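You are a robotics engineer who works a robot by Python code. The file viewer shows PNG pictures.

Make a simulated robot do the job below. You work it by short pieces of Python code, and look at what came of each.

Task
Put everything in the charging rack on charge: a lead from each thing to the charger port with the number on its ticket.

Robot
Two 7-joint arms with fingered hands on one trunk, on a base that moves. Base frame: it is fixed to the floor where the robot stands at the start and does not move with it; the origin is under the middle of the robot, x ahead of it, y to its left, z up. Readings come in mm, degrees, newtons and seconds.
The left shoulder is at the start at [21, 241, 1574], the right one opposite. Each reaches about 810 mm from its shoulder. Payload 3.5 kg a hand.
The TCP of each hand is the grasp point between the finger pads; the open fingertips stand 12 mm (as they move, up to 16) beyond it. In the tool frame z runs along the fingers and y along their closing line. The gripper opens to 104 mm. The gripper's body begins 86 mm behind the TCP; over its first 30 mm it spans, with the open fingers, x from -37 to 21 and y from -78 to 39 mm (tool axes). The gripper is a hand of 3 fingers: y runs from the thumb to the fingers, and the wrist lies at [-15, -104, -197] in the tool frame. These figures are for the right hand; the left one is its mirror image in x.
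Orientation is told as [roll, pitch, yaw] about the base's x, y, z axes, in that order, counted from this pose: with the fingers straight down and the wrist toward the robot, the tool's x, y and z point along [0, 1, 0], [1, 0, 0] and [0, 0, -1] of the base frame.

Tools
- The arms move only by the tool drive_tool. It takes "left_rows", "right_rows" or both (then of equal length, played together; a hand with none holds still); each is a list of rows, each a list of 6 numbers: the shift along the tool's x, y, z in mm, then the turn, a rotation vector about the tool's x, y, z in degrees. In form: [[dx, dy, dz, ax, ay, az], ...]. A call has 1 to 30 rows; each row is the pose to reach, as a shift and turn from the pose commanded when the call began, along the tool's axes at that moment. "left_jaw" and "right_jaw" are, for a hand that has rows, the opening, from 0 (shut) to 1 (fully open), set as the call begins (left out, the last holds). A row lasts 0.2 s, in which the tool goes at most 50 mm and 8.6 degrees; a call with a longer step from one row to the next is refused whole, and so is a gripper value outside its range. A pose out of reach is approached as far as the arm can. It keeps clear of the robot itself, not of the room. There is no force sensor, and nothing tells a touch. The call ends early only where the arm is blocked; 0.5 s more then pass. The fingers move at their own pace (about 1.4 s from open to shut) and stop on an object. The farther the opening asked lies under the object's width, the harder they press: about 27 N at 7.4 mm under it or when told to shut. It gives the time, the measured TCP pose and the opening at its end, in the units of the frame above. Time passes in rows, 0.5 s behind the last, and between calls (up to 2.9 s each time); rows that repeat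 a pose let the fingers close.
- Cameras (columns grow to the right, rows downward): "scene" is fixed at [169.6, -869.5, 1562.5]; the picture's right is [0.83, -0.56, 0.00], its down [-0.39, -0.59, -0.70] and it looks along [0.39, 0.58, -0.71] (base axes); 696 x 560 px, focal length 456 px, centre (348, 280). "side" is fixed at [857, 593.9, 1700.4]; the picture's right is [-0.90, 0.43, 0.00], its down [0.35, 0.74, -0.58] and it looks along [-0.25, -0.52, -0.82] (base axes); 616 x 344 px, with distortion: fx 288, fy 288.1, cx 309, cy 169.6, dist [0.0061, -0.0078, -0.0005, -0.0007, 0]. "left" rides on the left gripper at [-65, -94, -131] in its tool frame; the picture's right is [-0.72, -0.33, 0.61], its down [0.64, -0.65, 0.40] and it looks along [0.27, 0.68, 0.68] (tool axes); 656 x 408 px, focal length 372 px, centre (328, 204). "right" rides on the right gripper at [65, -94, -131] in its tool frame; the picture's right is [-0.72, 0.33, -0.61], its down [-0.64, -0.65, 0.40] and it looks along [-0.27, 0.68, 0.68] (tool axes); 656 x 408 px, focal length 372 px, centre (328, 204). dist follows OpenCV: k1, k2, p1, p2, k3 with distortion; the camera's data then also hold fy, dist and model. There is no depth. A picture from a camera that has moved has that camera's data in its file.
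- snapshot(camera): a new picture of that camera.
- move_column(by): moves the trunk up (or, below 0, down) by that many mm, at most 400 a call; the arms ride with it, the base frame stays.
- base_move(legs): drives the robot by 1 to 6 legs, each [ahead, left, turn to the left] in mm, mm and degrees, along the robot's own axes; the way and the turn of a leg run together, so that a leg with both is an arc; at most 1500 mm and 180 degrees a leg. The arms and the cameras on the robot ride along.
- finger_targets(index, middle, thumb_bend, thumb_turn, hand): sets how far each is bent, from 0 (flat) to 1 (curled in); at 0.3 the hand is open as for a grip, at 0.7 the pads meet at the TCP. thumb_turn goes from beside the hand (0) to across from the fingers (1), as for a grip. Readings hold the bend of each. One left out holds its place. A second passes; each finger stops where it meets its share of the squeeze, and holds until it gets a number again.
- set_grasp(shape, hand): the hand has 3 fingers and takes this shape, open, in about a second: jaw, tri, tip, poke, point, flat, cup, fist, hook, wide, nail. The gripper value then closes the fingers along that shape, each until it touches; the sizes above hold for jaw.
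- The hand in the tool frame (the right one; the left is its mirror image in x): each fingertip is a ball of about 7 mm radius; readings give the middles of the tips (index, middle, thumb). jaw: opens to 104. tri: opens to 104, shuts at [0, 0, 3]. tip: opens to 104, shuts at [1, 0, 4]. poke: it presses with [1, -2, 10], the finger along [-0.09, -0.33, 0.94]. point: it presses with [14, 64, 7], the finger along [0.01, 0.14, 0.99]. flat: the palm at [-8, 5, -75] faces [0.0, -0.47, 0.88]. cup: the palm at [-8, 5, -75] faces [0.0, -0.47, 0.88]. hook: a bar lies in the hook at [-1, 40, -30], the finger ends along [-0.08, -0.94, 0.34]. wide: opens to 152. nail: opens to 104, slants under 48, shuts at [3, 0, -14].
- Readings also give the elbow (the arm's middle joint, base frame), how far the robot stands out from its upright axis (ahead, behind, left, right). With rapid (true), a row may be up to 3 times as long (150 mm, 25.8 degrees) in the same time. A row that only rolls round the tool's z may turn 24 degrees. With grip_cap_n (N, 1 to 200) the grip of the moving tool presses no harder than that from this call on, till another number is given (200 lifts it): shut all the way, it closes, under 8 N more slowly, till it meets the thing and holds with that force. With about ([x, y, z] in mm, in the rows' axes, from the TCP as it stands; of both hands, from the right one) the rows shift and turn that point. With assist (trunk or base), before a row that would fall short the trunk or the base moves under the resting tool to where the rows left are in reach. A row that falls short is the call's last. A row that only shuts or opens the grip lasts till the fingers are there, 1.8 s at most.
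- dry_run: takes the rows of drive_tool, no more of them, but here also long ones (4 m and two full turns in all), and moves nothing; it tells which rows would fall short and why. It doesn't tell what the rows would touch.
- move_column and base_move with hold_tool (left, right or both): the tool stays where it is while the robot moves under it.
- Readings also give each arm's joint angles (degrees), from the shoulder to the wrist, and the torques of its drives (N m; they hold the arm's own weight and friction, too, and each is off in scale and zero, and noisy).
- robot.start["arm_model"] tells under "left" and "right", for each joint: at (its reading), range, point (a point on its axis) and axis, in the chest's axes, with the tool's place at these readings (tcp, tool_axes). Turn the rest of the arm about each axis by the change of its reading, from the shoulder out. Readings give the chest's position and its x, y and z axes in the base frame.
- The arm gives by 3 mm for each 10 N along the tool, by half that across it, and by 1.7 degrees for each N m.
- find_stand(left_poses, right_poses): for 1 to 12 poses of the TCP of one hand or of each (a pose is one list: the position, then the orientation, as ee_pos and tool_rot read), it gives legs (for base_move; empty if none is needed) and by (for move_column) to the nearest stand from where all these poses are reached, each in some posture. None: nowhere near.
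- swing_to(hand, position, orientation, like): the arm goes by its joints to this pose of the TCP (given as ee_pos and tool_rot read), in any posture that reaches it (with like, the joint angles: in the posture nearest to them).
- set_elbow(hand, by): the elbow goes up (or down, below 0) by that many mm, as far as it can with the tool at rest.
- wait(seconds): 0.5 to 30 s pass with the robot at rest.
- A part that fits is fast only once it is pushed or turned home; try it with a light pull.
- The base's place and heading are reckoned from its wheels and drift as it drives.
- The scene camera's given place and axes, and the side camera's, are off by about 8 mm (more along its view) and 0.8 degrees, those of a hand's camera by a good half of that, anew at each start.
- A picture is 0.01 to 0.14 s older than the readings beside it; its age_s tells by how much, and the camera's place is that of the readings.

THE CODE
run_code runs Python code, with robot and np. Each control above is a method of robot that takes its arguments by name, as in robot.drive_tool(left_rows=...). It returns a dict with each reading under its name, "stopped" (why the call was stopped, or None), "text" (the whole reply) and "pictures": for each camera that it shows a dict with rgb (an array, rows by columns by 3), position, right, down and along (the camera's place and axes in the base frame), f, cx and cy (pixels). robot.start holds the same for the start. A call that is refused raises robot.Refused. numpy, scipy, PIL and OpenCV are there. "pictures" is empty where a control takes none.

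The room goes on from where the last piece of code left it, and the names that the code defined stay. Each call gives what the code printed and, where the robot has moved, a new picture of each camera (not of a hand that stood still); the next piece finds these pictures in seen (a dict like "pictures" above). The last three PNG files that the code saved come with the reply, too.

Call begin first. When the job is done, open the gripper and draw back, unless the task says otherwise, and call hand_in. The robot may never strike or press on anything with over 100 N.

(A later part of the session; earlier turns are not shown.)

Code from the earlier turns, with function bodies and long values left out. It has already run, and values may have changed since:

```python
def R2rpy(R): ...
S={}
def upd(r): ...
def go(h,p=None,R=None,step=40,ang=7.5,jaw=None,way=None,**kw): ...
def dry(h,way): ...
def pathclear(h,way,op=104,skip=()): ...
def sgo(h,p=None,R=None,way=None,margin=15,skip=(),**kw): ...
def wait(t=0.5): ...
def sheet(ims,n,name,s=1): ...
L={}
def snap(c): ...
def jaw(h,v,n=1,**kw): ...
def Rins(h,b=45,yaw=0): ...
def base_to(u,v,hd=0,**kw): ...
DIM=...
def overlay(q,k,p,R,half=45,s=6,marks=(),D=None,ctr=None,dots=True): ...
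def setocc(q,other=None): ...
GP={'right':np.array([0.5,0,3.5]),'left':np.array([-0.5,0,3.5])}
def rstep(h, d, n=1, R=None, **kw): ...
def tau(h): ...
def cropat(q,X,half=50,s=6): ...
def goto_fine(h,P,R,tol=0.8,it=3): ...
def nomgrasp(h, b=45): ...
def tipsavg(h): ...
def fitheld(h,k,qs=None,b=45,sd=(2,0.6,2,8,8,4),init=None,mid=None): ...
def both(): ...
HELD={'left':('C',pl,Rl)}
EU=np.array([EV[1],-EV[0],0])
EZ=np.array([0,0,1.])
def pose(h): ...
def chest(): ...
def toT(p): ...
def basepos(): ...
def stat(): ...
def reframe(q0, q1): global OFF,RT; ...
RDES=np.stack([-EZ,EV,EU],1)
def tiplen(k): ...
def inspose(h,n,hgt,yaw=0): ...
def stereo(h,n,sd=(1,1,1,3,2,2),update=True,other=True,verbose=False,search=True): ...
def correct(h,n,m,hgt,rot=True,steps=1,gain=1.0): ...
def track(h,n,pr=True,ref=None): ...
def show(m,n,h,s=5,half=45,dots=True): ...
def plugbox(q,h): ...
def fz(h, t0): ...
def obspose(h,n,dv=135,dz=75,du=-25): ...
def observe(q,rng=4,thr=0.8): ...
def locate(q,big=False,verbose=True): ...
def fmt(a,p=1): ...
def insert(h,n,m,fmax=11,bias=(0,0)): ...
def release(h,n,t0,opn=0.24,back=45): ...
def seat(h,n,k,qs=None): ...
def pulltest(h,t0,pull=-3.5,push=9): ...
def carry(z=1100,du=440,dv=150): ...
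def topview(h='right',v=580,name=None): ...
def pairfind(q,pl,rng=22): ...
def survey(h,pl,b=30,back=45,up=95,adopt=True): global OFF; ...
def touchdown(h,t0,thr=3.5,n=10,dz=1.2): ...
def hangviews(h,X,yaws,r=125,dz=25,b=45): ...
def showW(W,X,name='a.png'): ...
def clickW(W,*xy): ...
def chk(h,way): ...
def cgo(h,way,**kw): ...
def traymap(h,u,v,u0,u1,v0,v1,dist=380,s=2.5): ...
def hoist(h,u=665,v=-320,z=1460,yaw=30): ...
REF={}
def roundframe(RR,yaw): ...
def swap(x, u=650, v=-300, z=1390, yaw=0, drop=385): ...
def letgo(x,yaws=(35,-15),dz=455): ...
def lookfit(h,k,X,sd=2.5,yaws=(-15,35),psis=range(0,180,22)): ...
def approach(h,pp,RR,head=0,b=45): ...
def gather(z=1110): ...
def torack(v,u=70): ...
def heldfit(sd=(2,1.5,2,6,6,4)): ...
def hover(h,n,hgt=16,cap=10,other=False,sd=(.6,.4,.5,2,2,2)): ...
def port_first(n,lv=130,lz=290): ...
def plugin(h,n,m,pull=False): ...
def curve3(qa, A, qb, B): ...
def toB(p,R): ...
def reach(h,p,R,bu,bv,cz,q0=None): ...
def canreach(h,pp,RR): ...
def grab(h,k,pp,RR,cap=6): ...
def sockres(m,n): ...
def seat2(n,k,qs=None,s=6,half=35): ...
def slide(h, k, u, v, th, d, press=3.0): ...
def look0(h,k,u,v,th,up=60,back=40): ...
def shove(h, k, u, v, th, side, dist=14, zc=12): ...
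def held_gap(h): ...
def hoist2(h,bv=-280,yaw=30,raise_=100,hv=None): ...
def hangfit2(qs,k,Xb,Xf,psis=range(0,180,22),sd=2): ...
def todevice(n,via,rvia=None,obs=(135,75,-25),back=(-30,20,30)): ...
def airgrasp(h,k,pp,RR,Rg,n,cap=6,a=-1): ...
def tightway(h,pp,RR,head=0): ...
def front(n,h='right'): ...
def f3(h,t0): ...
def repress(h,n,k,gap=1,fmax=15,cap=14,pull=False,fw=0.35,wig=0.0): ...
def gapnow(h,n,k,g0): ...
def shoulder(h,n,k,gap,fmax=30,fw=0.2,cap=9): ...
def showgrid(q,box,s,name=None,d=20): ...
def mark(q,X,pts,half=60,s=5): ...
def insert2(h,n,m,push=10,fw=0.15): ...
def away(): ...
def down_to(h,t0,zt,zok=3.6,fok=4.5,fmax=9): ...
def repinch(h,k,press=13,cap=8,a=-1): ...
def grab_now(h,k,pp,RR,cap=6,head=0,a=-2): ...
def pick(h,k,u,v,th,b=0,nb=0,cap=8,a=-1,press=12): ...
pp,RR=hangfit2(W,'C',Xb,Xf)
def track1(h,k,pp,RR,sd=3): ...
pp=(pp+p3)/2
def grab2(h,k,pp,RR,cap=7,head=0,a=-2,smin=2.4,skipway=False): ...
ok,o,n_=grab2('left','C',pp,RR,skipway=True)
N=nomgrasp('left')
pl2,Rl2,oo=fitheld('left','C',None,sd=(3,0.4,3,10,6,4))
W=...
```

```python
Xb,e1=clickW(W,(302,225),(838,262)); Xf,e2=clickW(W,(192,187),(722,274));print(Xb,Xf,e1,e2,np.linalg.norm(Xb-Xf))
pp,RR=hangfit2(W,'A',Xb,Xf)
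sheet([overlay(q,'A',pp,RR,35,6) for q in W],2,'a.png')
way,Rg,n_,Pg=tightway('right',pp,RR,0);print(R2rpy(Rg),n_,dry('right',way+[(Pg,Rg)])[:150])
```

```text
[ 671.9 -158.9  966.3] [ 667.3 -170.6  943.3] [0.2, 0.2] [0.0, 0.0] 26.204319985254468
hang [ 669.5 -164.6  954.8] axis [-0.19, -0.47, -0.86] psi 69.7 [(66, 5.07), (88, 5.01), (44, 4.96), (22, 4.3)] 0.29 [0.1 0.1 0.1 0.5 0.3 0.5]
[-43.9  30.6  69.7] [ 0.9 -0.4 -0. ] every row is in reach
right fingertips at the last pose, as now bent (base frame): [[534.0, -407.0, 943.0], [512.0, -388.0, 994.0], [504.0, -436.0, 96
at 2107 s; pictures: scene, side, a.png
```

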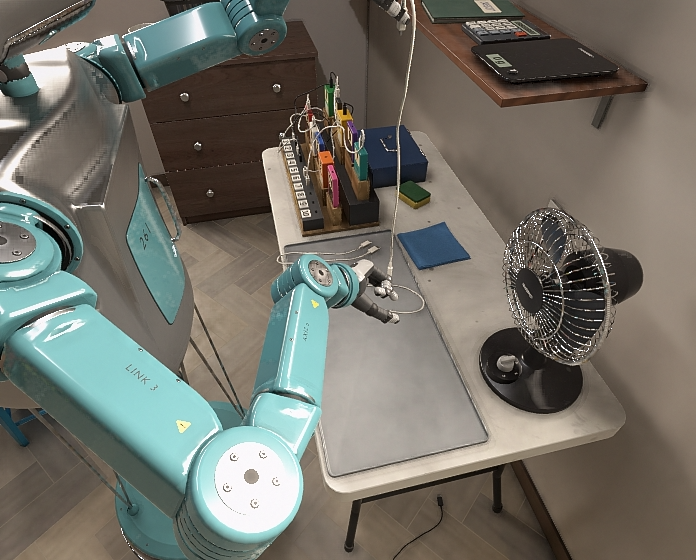

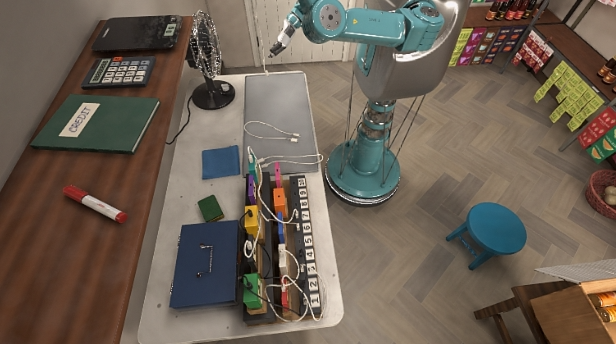

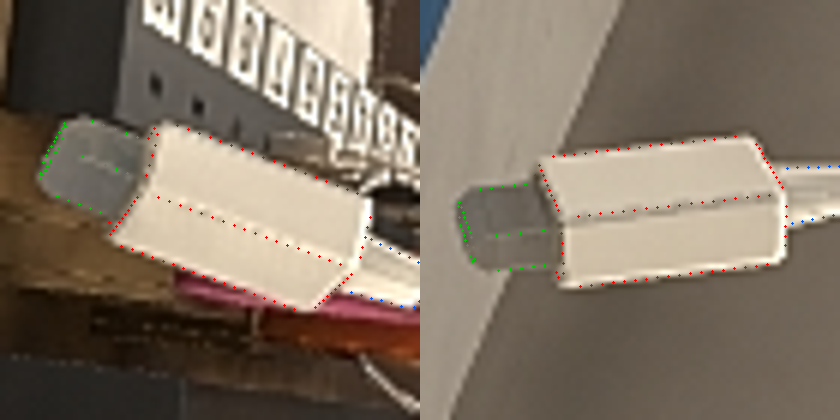

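```python
ok,o,n_=grab2('right','A',pp,RR,7,head=0,a=-3);print(ok);sheet(o,len(o),'a.png');print(held_gap('left'))
```

```text
stand-off [-0.9 0.5 0.7] 4.21
moved [-0.1 -0.1 -0.3] off [1.1 0.4 -0.0] 3.5
gap 17.2
held right offs(a,w,n) [ 3.  -1.2 -0.7] rot [ 0.7  1.  -1.7] 3.75 0.33 85 [0.3 0.5 0.6 1.4 0.8 0.7]
True
12.6
at 2118 s; pictures: scene, right, side, a.png
```

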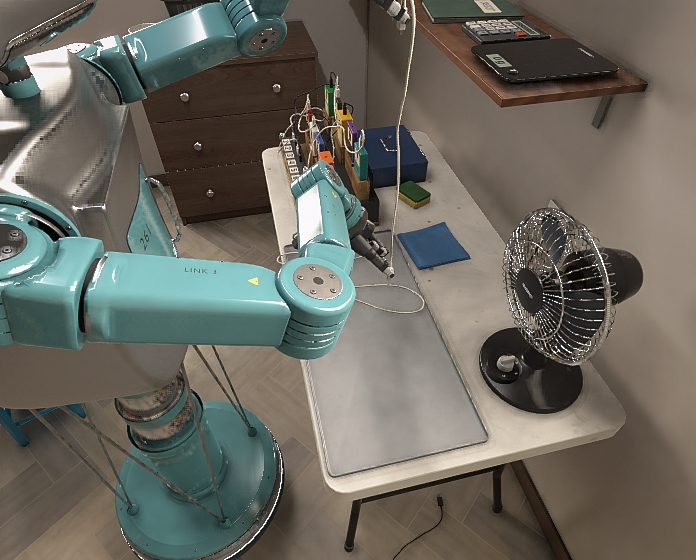

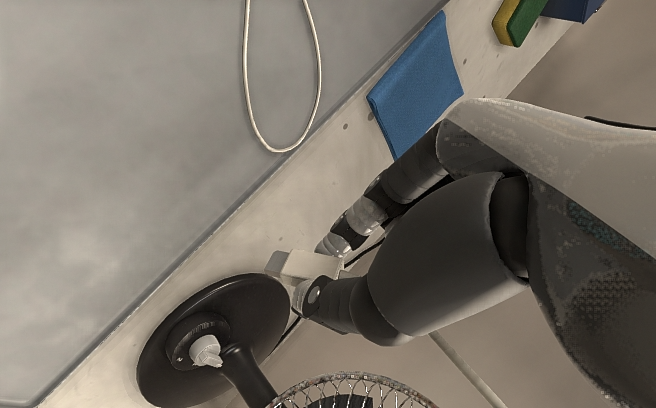

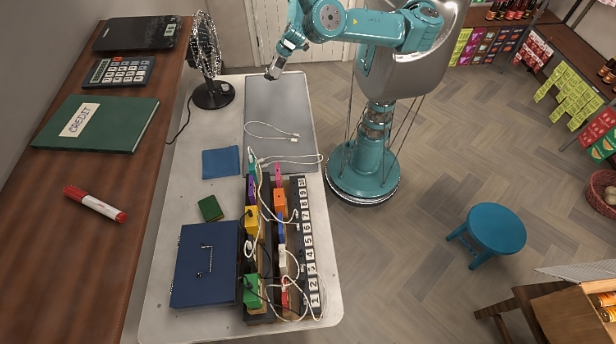

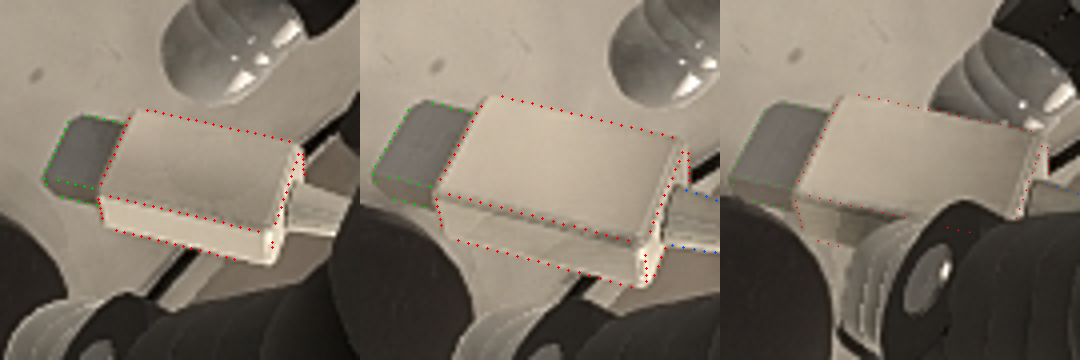

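```python
gather();print(held_gap('left'),held_gap('right'));torack(380);o=heldfit(sd=(2,1.5,2.5,10,6,4));sheet(o,4,'a.png');print(basepos(),L['p9'],L['purple'])
```

```text
Traceback (most recent call last):
  File "code246", line 1, in <module>
    gather();print(held_gap('left'),held_gap('right'));torack(380);o=heldfit(sd=(2,1.5,2.5,10,6,4));sheet(o,4,'a.png');print(basepos(),L['p9'],L['purple'])
    ~~~~~~^^
  File "code96", line 13, in gather
    chk('left',wl);chk('right',wr);go2(wl,wr,step=20,ang=4)
    ~~~^^^^^^^^^^^
  File "code87", line 4, in chk
    if 'every row is in reach' not in t: raise Exception(t.split('\n')[0])
                                         ^^^^^^^^^^^^^^^^^^^^^^^^^^^^^^^^^
Exception: left hand would fall short: row 2 (row 2: the arm would meet the other arm; short by 46.0 mm and 0.0 degrees; the last pose is in reach with the trunk moved by -50.0 mm; with assist the robot looks for a place from which the rows are in reach)
at 2118 s; pictures: scene, side
```

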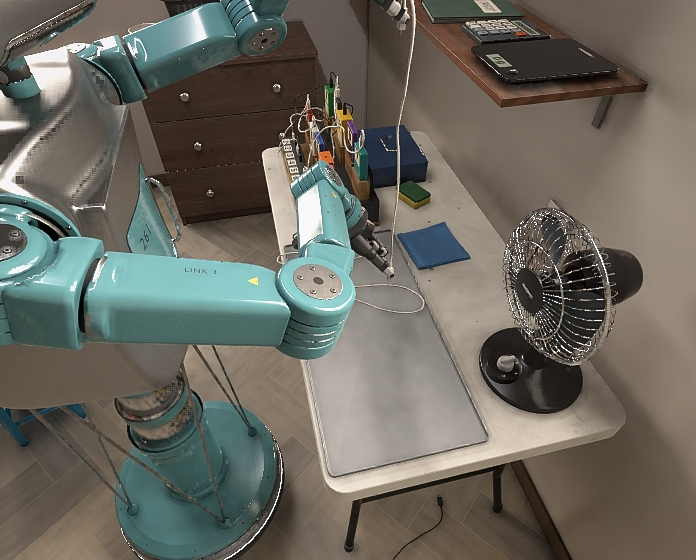

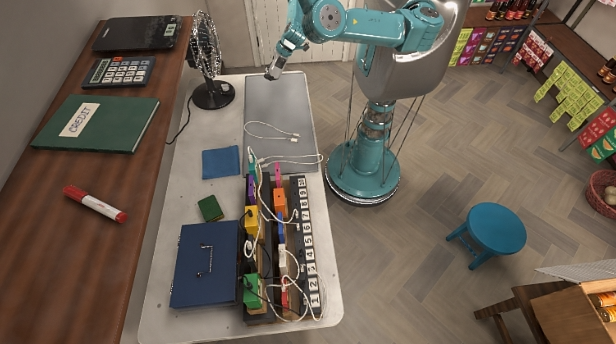

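```python
p_,R_=pose('right');go('right',way=[(p_+[0,-5,35],R_),(p_+[-10,-40,70],Rins('right'))],step=14,ang=4)
gather();print(held_gap('left'),held_gap('right'));torack(380);o=heldfit(sd=(2,1.5,2.5,10,6,4));sheet(o,4,'a.png');print(basepos(),L['p9'],L['purple'])
```

```text
12.6 17.2
loc left [-3.7  3.6 -0.7] yaw 0.42 9 bad [] sd [0.53, 0.39, 0.33]
held left offs(a,w,n) [ 3.4 -0.1  0.8] rot [0.  1.1 2. ] 3.09 0.43 114 [0.1 0.1 0.1 2.4 0.7 0.8]
held right offs(a,w,n) [ 3.4 -0.8 -0.3] rot [ 2.7 -0.5 -2.1] 3.08 0.29 153 [0.1 0.1 0.1 1.1 0.7 0.6]
(array([ 72.1, 373.9]), 0.8412007975980522) [588.5 320.4 790.4] [718.7 387.6 975.3]
at 2130 s; pictures: scene, right, left, side, a.png
```

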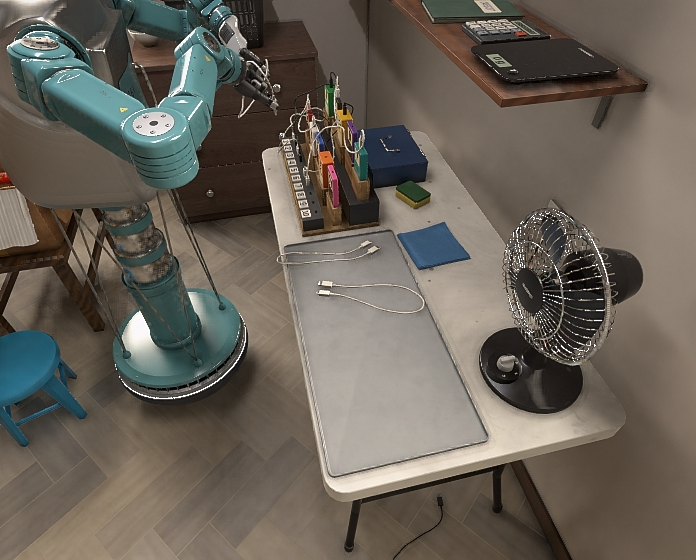

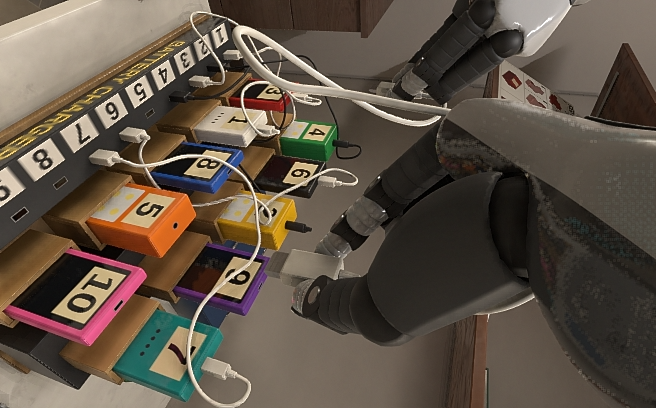

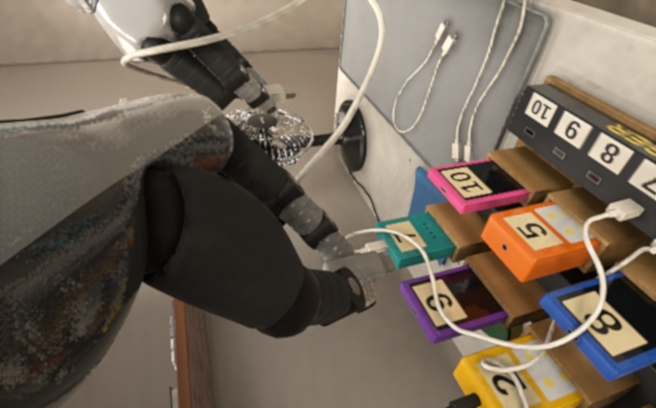

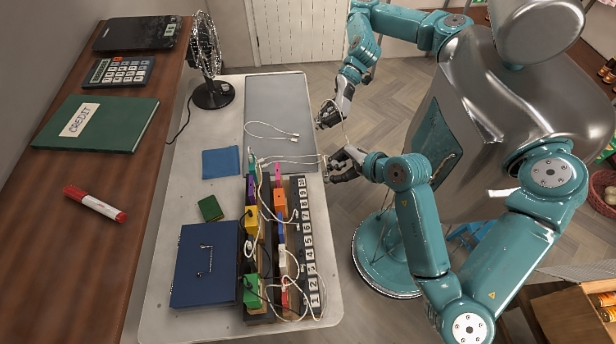

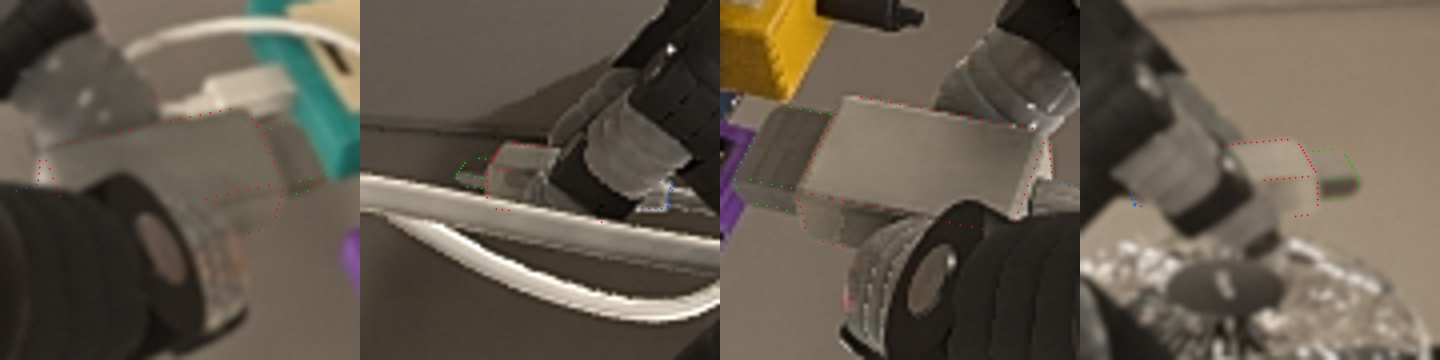

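```python
port_first('p9',lv=130,lz=285);m=hover('right','p9',cap=13);sheet([show(m,'p9','right',4)],1,'a.png');print(held_gap('left'),held_gap('right'))
```

```text
tip [-2.18 -1.13 15.93] rot [-1.5  0.8  0.7] slip [-0.2 -0.5  0.1 -0.8  0.8 -1.5] rms 0.4 85
12.6 13.4
at 2137 s; pictures: scene, right, left, side, a.png
```

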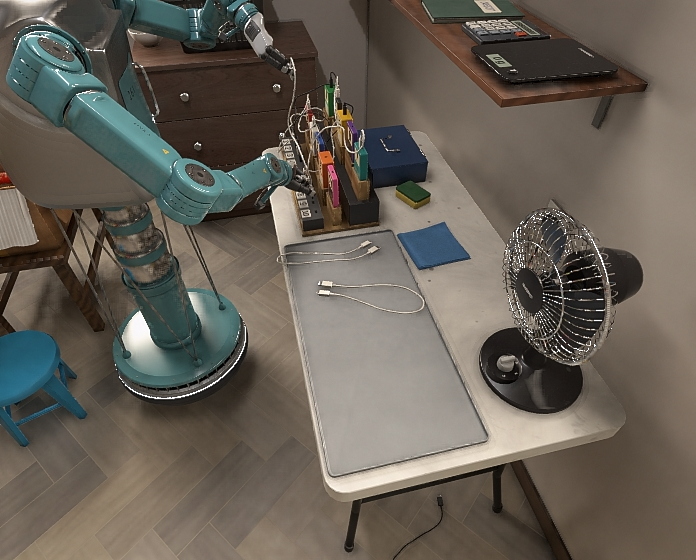

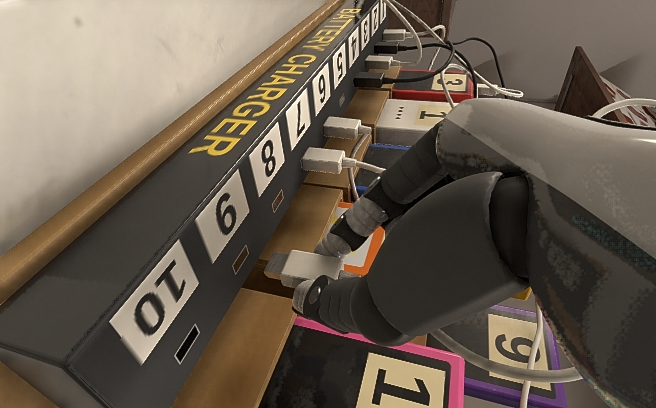

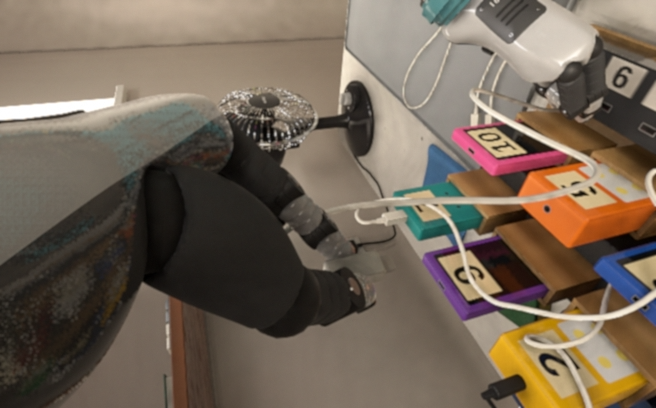

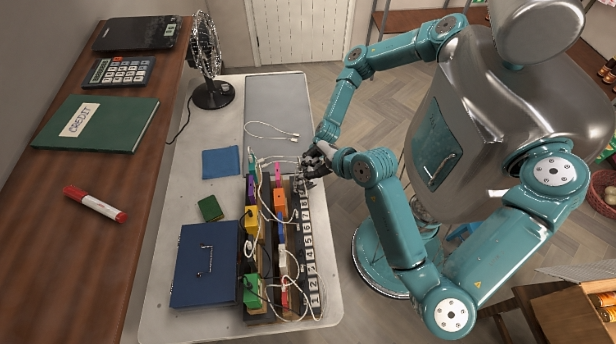

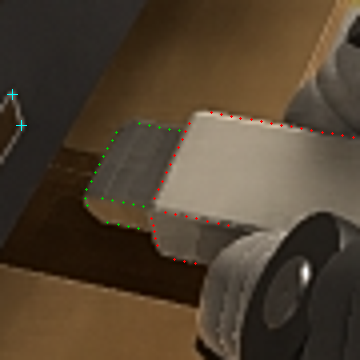

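```python
ok,t0,m,o=insert2('right','p9',m,push=12);print(ok,held_gap('right'),held_gap('left'))
if ok:
    release('right','p9',t0);rstep('right',[-10,0,22],2);wait(.5);HELD['right']=None
    o=o+seat2('p9','A')[:3]
sheet([x.resize((360,360)) for x in o],3,'a.png')
```

```text
aim [0.7 0.2 5.8] [0.7 0.2 1.5] [-0.2 0.6 2.3] [-0.4 -0.6 2.4] [-0.6 -0.5 2.4] [-0.3 0.5 1.2] lm 8
[0.6 0.5 0.3] f0 s[0 -0] | [0.4 -0.3 -1.1] f3 s[0 -0] | [0.1 -0.2 -2.1] f4 s[0 -0] | [-0.3 -0.5 -2.6] f5 s[1 -1] | [-0.2 0.1 -3.3] f6 s[1 0] | [0.0 0.7 -4.4] f8 s[2 1]
push [2.6 1.7 -10.9] f17 [6 3 13] s [8 1]
True 14.3 12.6
seat p9 base [0.11, -0.04, 4.23] rot [ 0.1  1.7 -4.4] 0.26 230 [6, 9]
at 2152 s; pictures: scene, right, side, a.png
```

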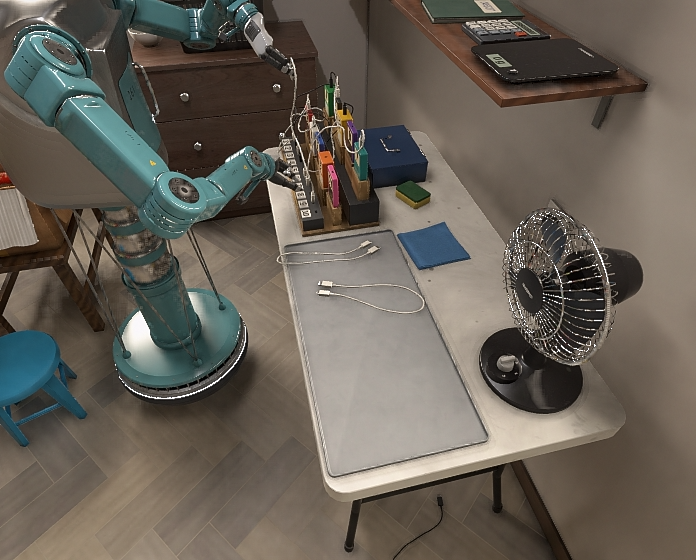

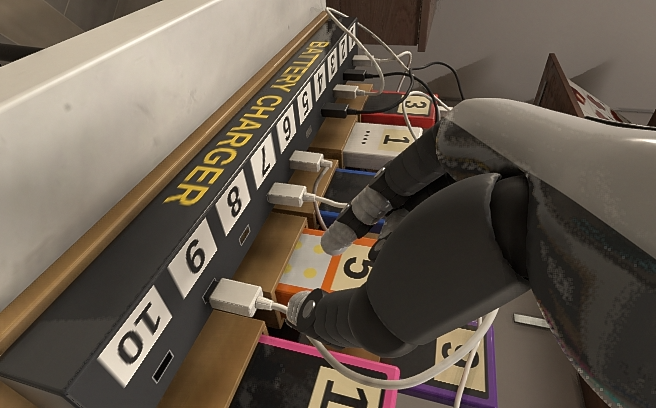

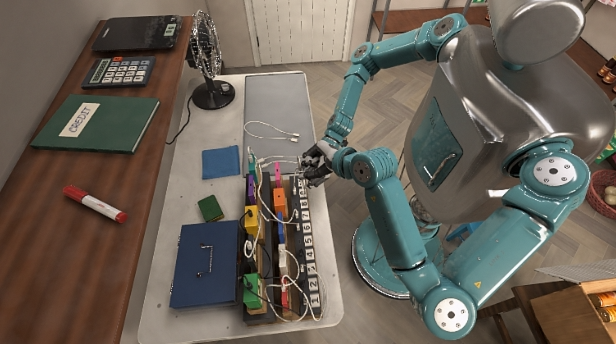

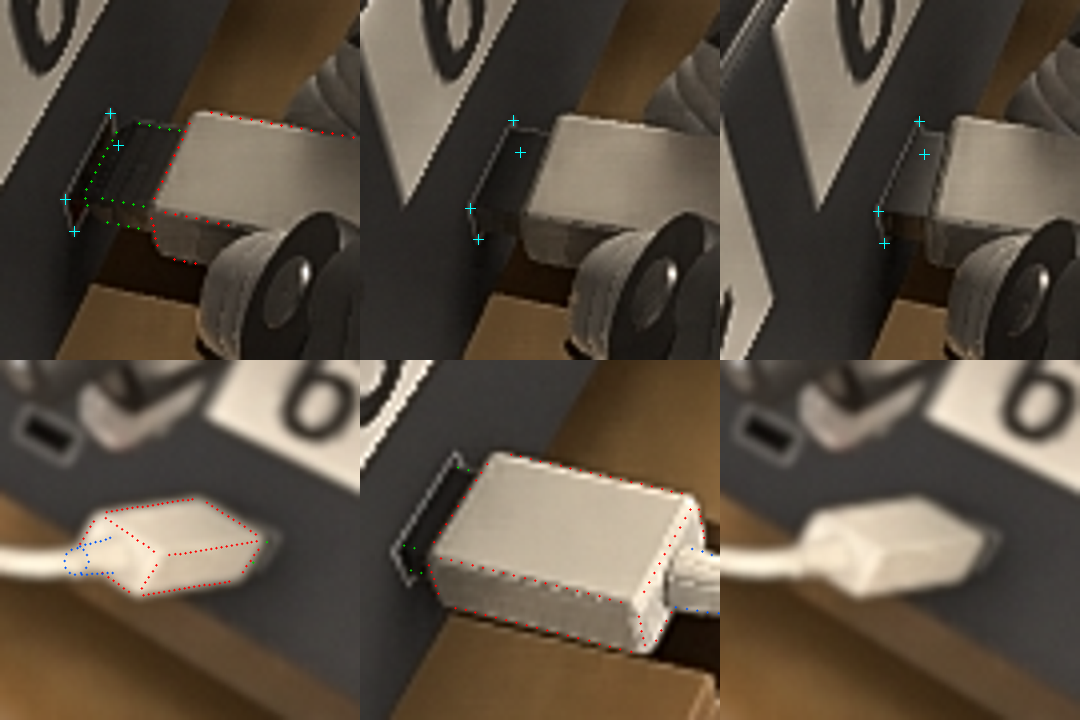

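```python
def repress2(h,n,k,gap=1,fmax=17,cap=14,hi=3,dith=0.0):
    N=nomgrasp(h);Rg=RDES@N.T;pp=L[n]+EZ*(DIM[k]['hl']+gap+hi)
    q=locate(setocc(snap(h)),verbose=False);off=q['tool'][0]-pose(h)[0];Pg=pp-Rg@GP[h]-off
    jaw(h,(2*DIM[k]['hw']+10)/104);go(h,Pg-22*EU+6*EZ,Rg,step=12);goto_fine(h,Pg-22*EU+6*EZ,Rg,it=1);rstep(h,Pg-pose(h)[0],3,Rg);goto_fine(h,Pg,Rg,it=2);t0=tau(h)
    Pb=pose(h)[0];jaw(h,0,n=3,grip_cap_n=5);jaw(h,0,n=3,grip_cap_n=cap);log=[];P0=pose(h)[0];o=[cropat(snap(h),pp-off,45,4)];print('close',fmt(P0-Pb),fmt(f3(h,t0),0),S[h+'_fingertips'])
    for i in range(16):
        e=pose(h)[0]-P0;lat=-0.6*np.array([e[0],e[1],0])+dith*(-1)**i*EU
        rstep(h,-EZ*2+lat);f=fz(h,t0);e=pose(h)[0]-P0;log.append('%s %s'%(fmt(e),fmt(f3(h,t0),0)))
        if i in(2,4): o.append(cropat(snap(h),pp-off,45,4))
        if f>fmax or e[2]<-gap-7: break
    print(' | '.join(log));o.append(cropat(snap(h),pp-off,45,4));HELD[h]=(k,GP[h],N)
    return t0,o
t0,o=repress2('right','p9','A',gap=4.2);sheet(o,len(o),'a.png');print(held_gap('right'))
```

```text
close [-0.5 1.9 0.0] [3 5 -2] [[3.5, 12.2, 5.2], [-8.0, -1.6, -58.7], [0.4, -12.5, 3.8]]
[-0.9 -0.7 -1.2] [4 6 -1] | [1.4 0.6 -1.1] [2 3 6] | [1.2 0.6 -1.5] [7 6 5] | [0.4 -0.4 -4.9] [3 1 7] | [-0.3 -1.7 -6.5] [2 -1 9] | [-0.0 -1.6 -6.8] [2 -2 11] | [-0.0 -0.4 -7.5] [6 -0 11] | [-0.8 -0.5 -7.9] [3 -2 15] | [0.9 0.1 -10.7] [3 -3 16] | [0.0 0.2 -13.6] [3 -2 14]
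14.8
at 2164 s; pictures: scene, right, side, a.png
```

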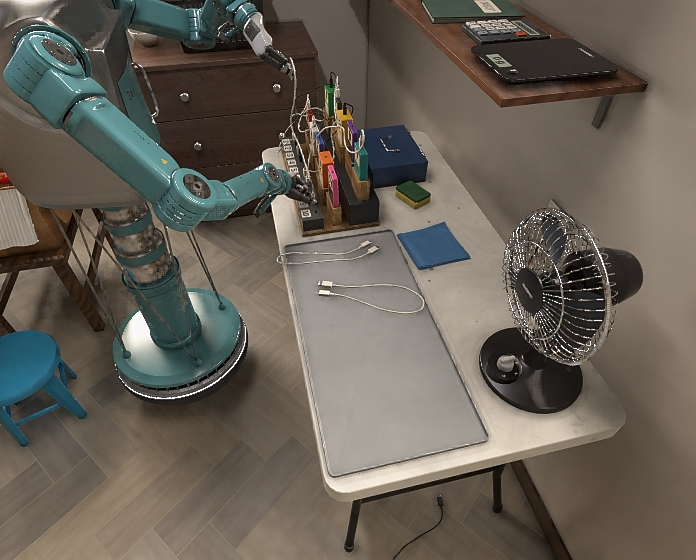

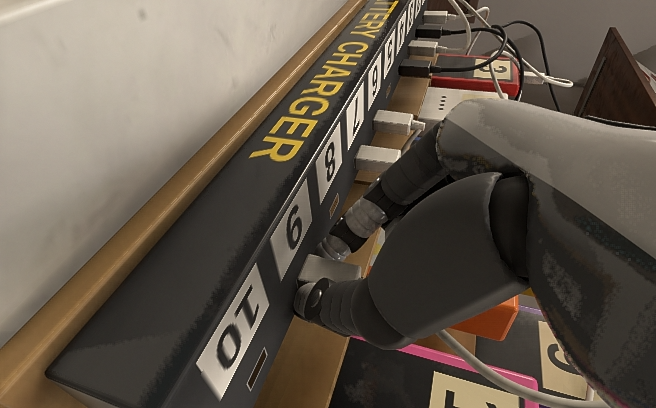

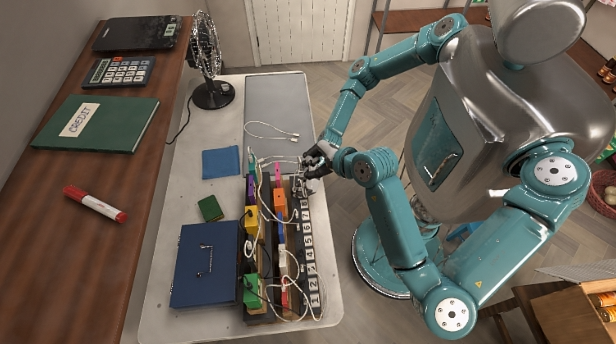

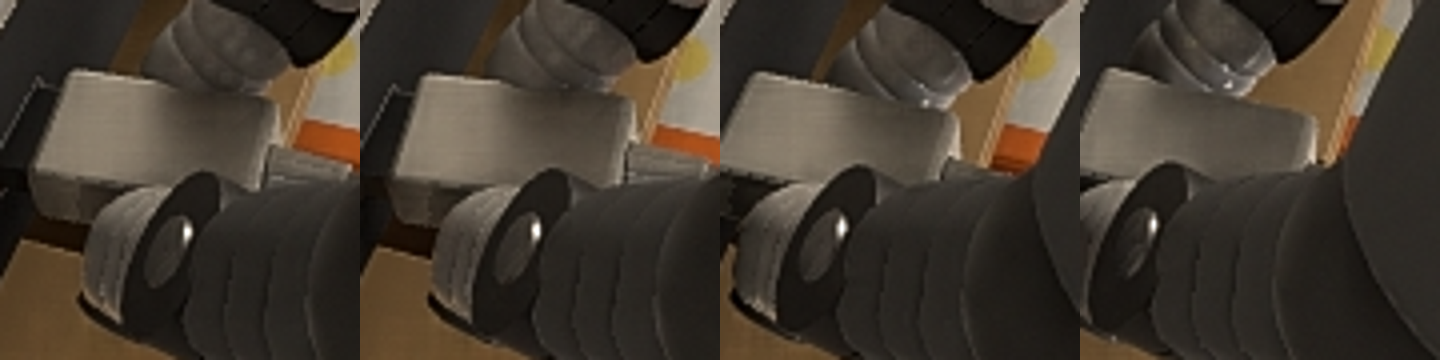

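```python
jaw('right',0.24,n=3);release('right','p9',t0);HELD['right']=None;rstep('right',[-10,0,22],2);wait(.5)
o=seat2('p9','A');sheet(o,4,'a.png');print(held_gap('left'))
```

```text
seat p9 base [-0.11, 0.41, 0.31] rot [-1.1  0.6 -2.5] 0.29 207 [5, 8]
12.6
at 2173 s; pictures: scene, right, side, a.png
```

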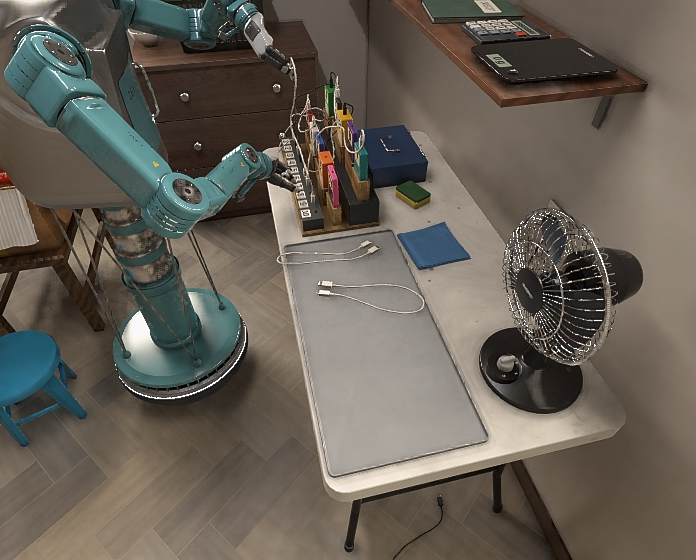

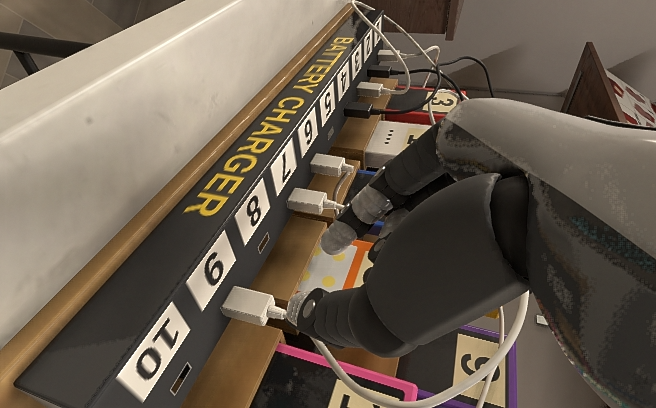

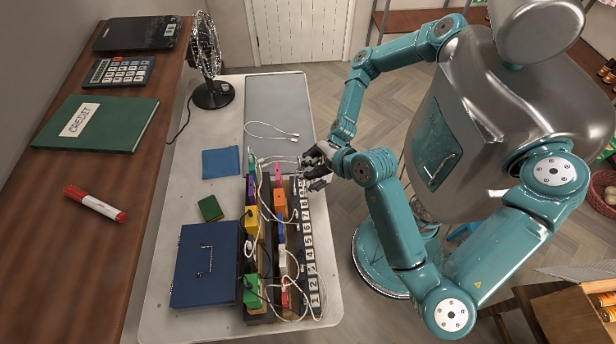

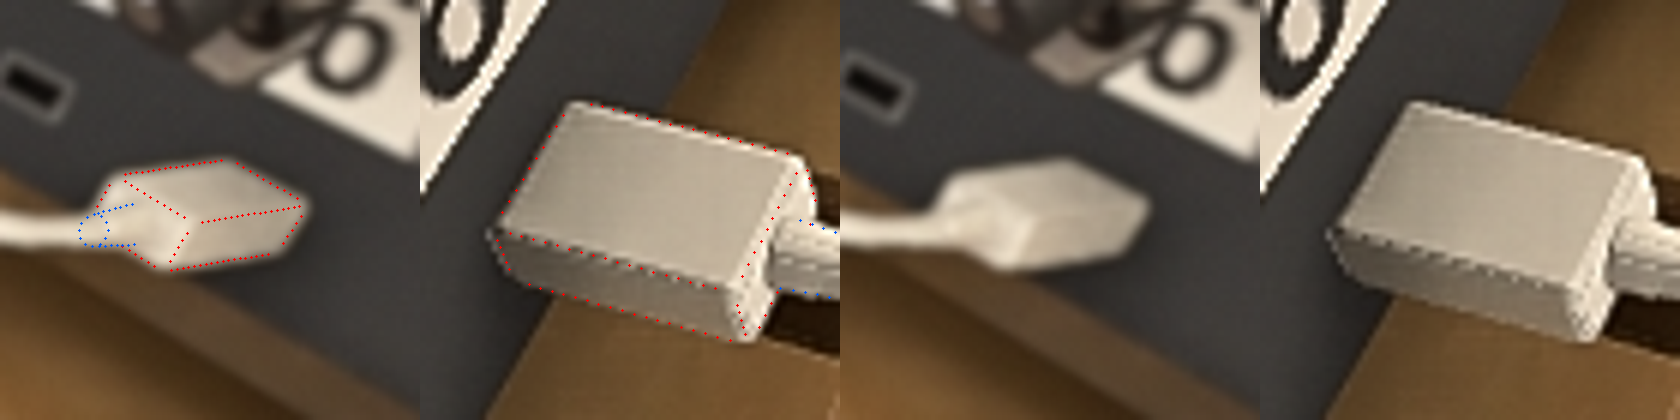

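```python
Rr=Rins('right');pr_=pose('right')[0];print(pr_,pose('left')[0])
P,R=inspose('left','purple',16);Po,Ro=obspose('right','purple',160,95,-55)
cgo('right',[([497,pr_[1]-35,880],Rr),([495,190,970],Rr),([540,170,1050],Rr)],step=24)
wl=[(np.array(p,float),R) for p in [(600,390,1160),(660,345,1150),(705,345,1100)]]+[(P+[-5,-15,45],R),(P+[0,-3,15],R)]
chk('left',wl+[(P-[0,0,28],R)]);print(pathclear('left',wl,10,()))
go('left',way=wl[:4],step=14);wait(.5);sgo('right',Po,Ro,step=16);print(held_gap('left'))
ql,qr=both();sheet([ql,qr],2,'a.png')
```

```text
[543.4 324.5 853.1] [ 570.1  451.1 1115.1]
(36.7, 'back')
12.6
at 2183 s; pictures: scene, right, left, side, a.png
```

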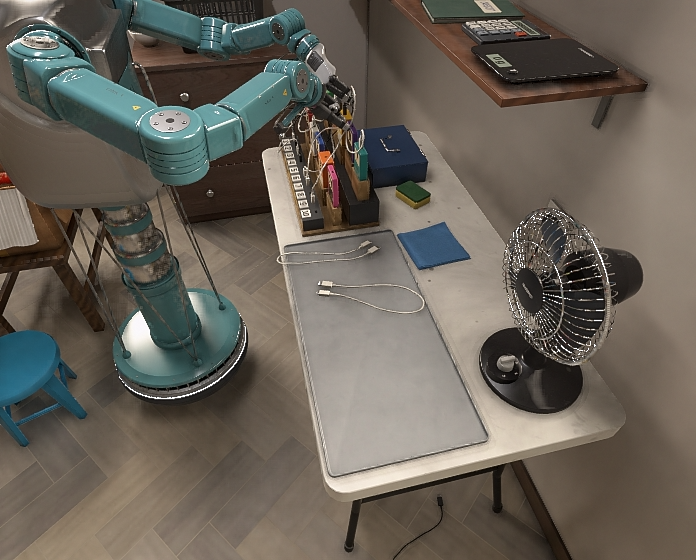

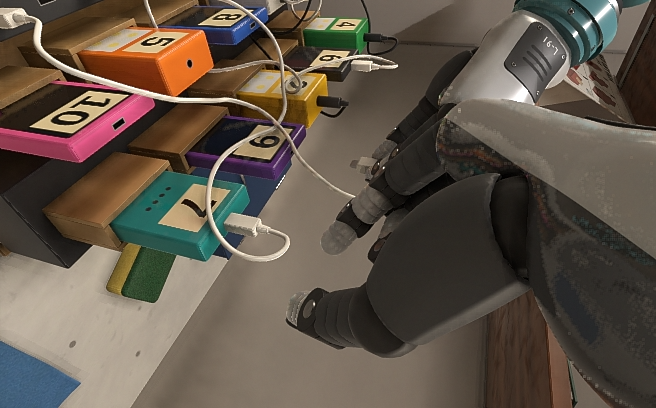

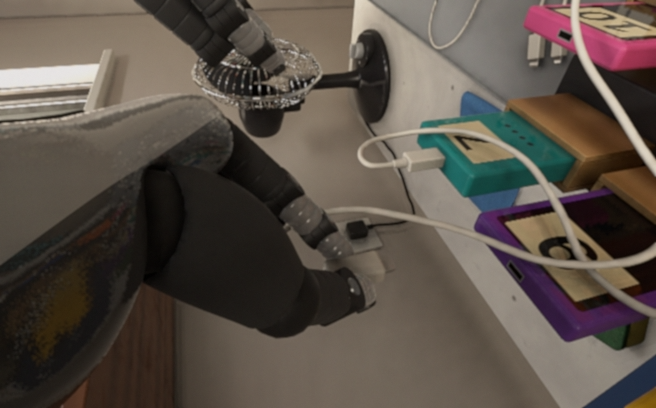

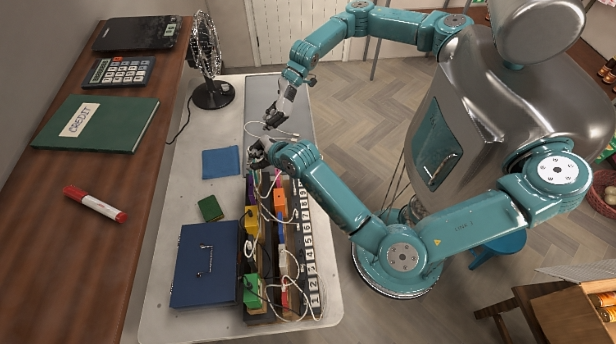

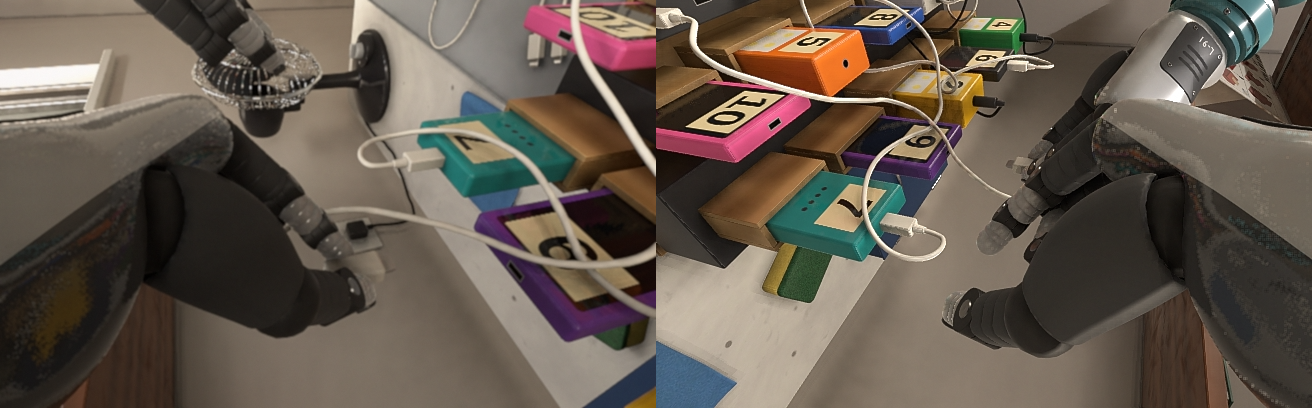

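```python
go('left',way=[(P+[0,-3,15],R),(P,R)],step=8);m=hover('left','purple',other=True,sd=(1,.8,.8,3,3,3));sockres(m,'purple');sheet([show(m,'purple','left',4)],1,'a.png');print(held_gap('left'))
```

```text
tip [-0.17 -1.08 14.75] rot [ 1.3 -0.2  0.2] slip [ 0.1 -0.   0.  -0.1 -0.2  1.3] rms 0.35 96
left socket off [0.0, 0.01, 0.0] 0.89
right socket off [-0.05, -0.07, 0.0] 0.78
12.6
at 2187 s; pictures: scene, left, side, a.png
```

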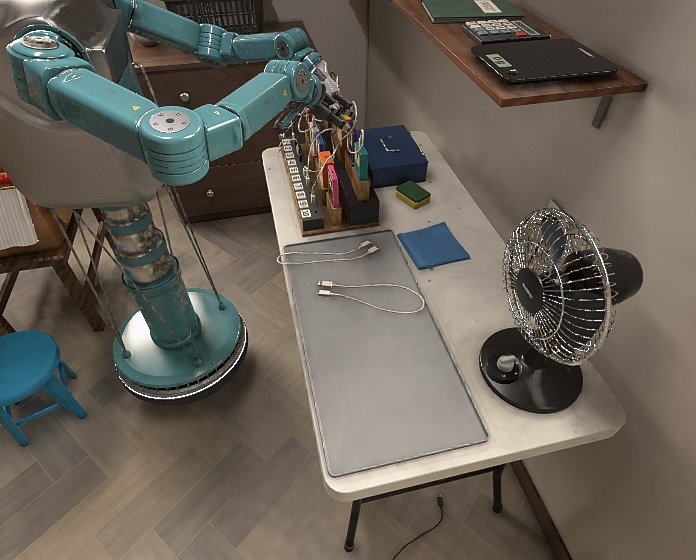

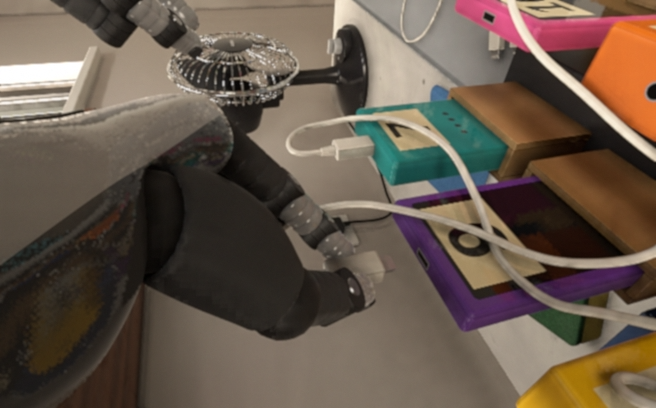

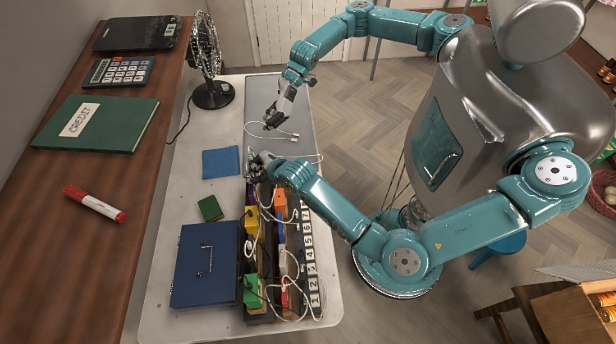

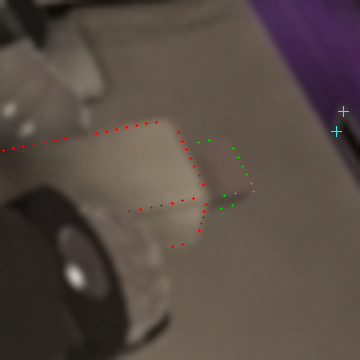

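```python
ok,t0,m,o=plugin('left','purple',m);print(ok)
if ok: o=o[:2]+seat2('purple','C')
sheet([x.resize((360,360)) for x in o],3,'a.png')
```

```text
aim [0.3 0.7 5.0] [-0.2 0.8 2.5] [-0.6 -0.2 2.4] [1.0 -0.4 2.0] [-0.6 -0.5 2.3] [0.1 0.9 2.1] [-0.7 -0.1 3.1] lm 3
[-0.2 0.7 1.9] f-0 s[-0 0] | [-0.4 0.6 0.7] f1 s[-1 -0] | [-0.4 -1.8 -1.0] f2 s[-1 1] | [0.5 -1.5 -2.0] f3 s[-2 1] | [0.4 -1.3 -2.9] f4 s[-3 0] | [0.2 -1.0 -3.4] f4 s[-3 0] | [-0.8 -0.2 -4.1] f6 s[-4 -1] | [0.4 -0.7 -5.6] f7 s[-5 -1] | [0.1 -0.3 -5.8] f8 s[-5 1] | [-1.2 -0.1 -8.7] f7 s[-4 2] | [-0.4 -0.4 -9.1] f8 s[-5 1] | [-0.3 -0.2 -9.4] f9 s[-5 1] | [0.9 -0.6 -10.2] f11 s[-6 1] | [-0.2 -0.5 -10.7] f13 s[-8 3]
seat purple gap 0.24 0.42 100
True
seat purple base [-0.43, 0.79, 0.38] rot [0.3 1.5 0.3] 0.35 209 [2, 6]
at 2205 s; pictures: scene, left, side, a.png
```

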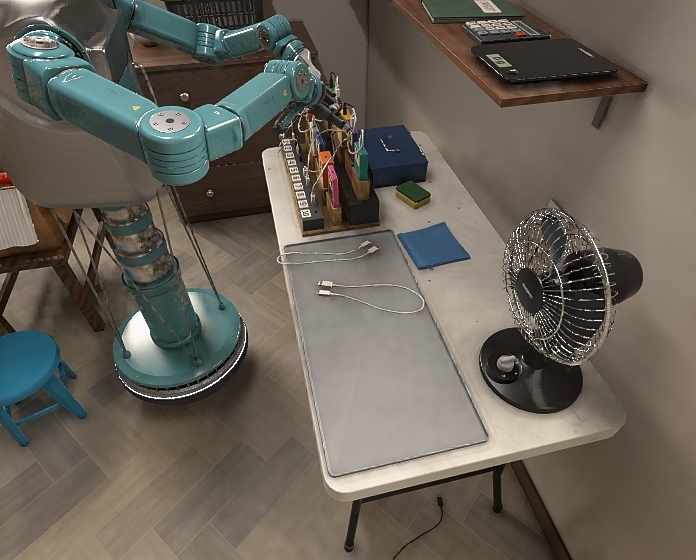

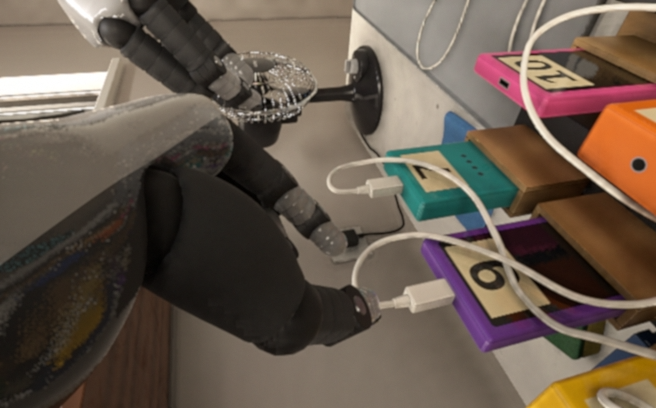

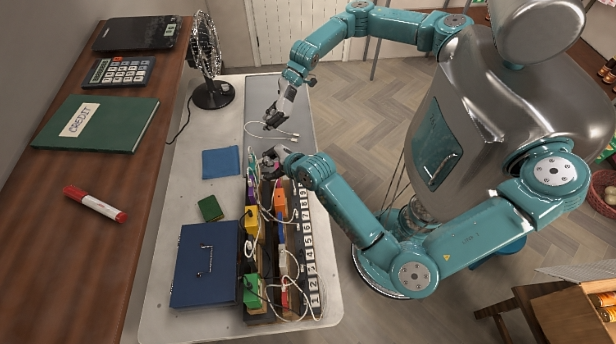

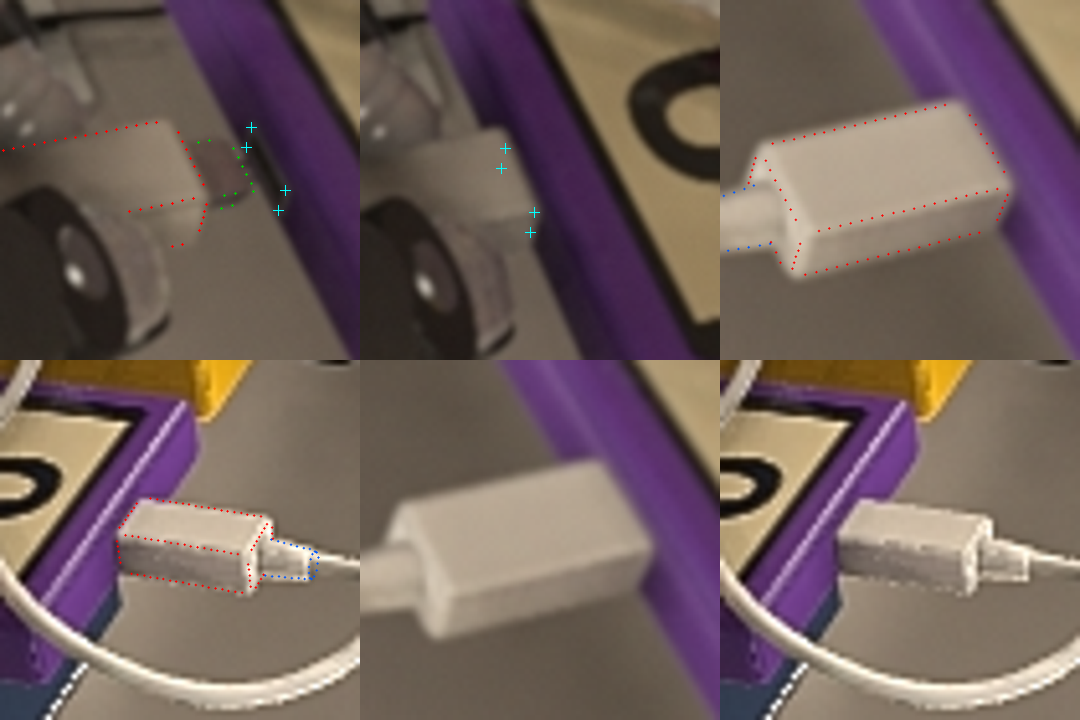

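```python
away();wait(.5);ql,qr=both();sheet([ql,qr],2,'b.png')
base_to(70,basepos()[0][1]);base_to(70,130);base_to(170,130)
sgo('left',np.array([540,400,1200.]),Rins('left'))
q,im=traymap('right',660,80,480,820,-120,220);im.save('a.png');print(basepos(),chest()[0])
```

```text
(array([164.9, 128.8]), 0.5412007975980551) [ 200.7  127.7 1261.5]
at 2217 s; pictures: scene, right, left, side, b.png, a.png
```

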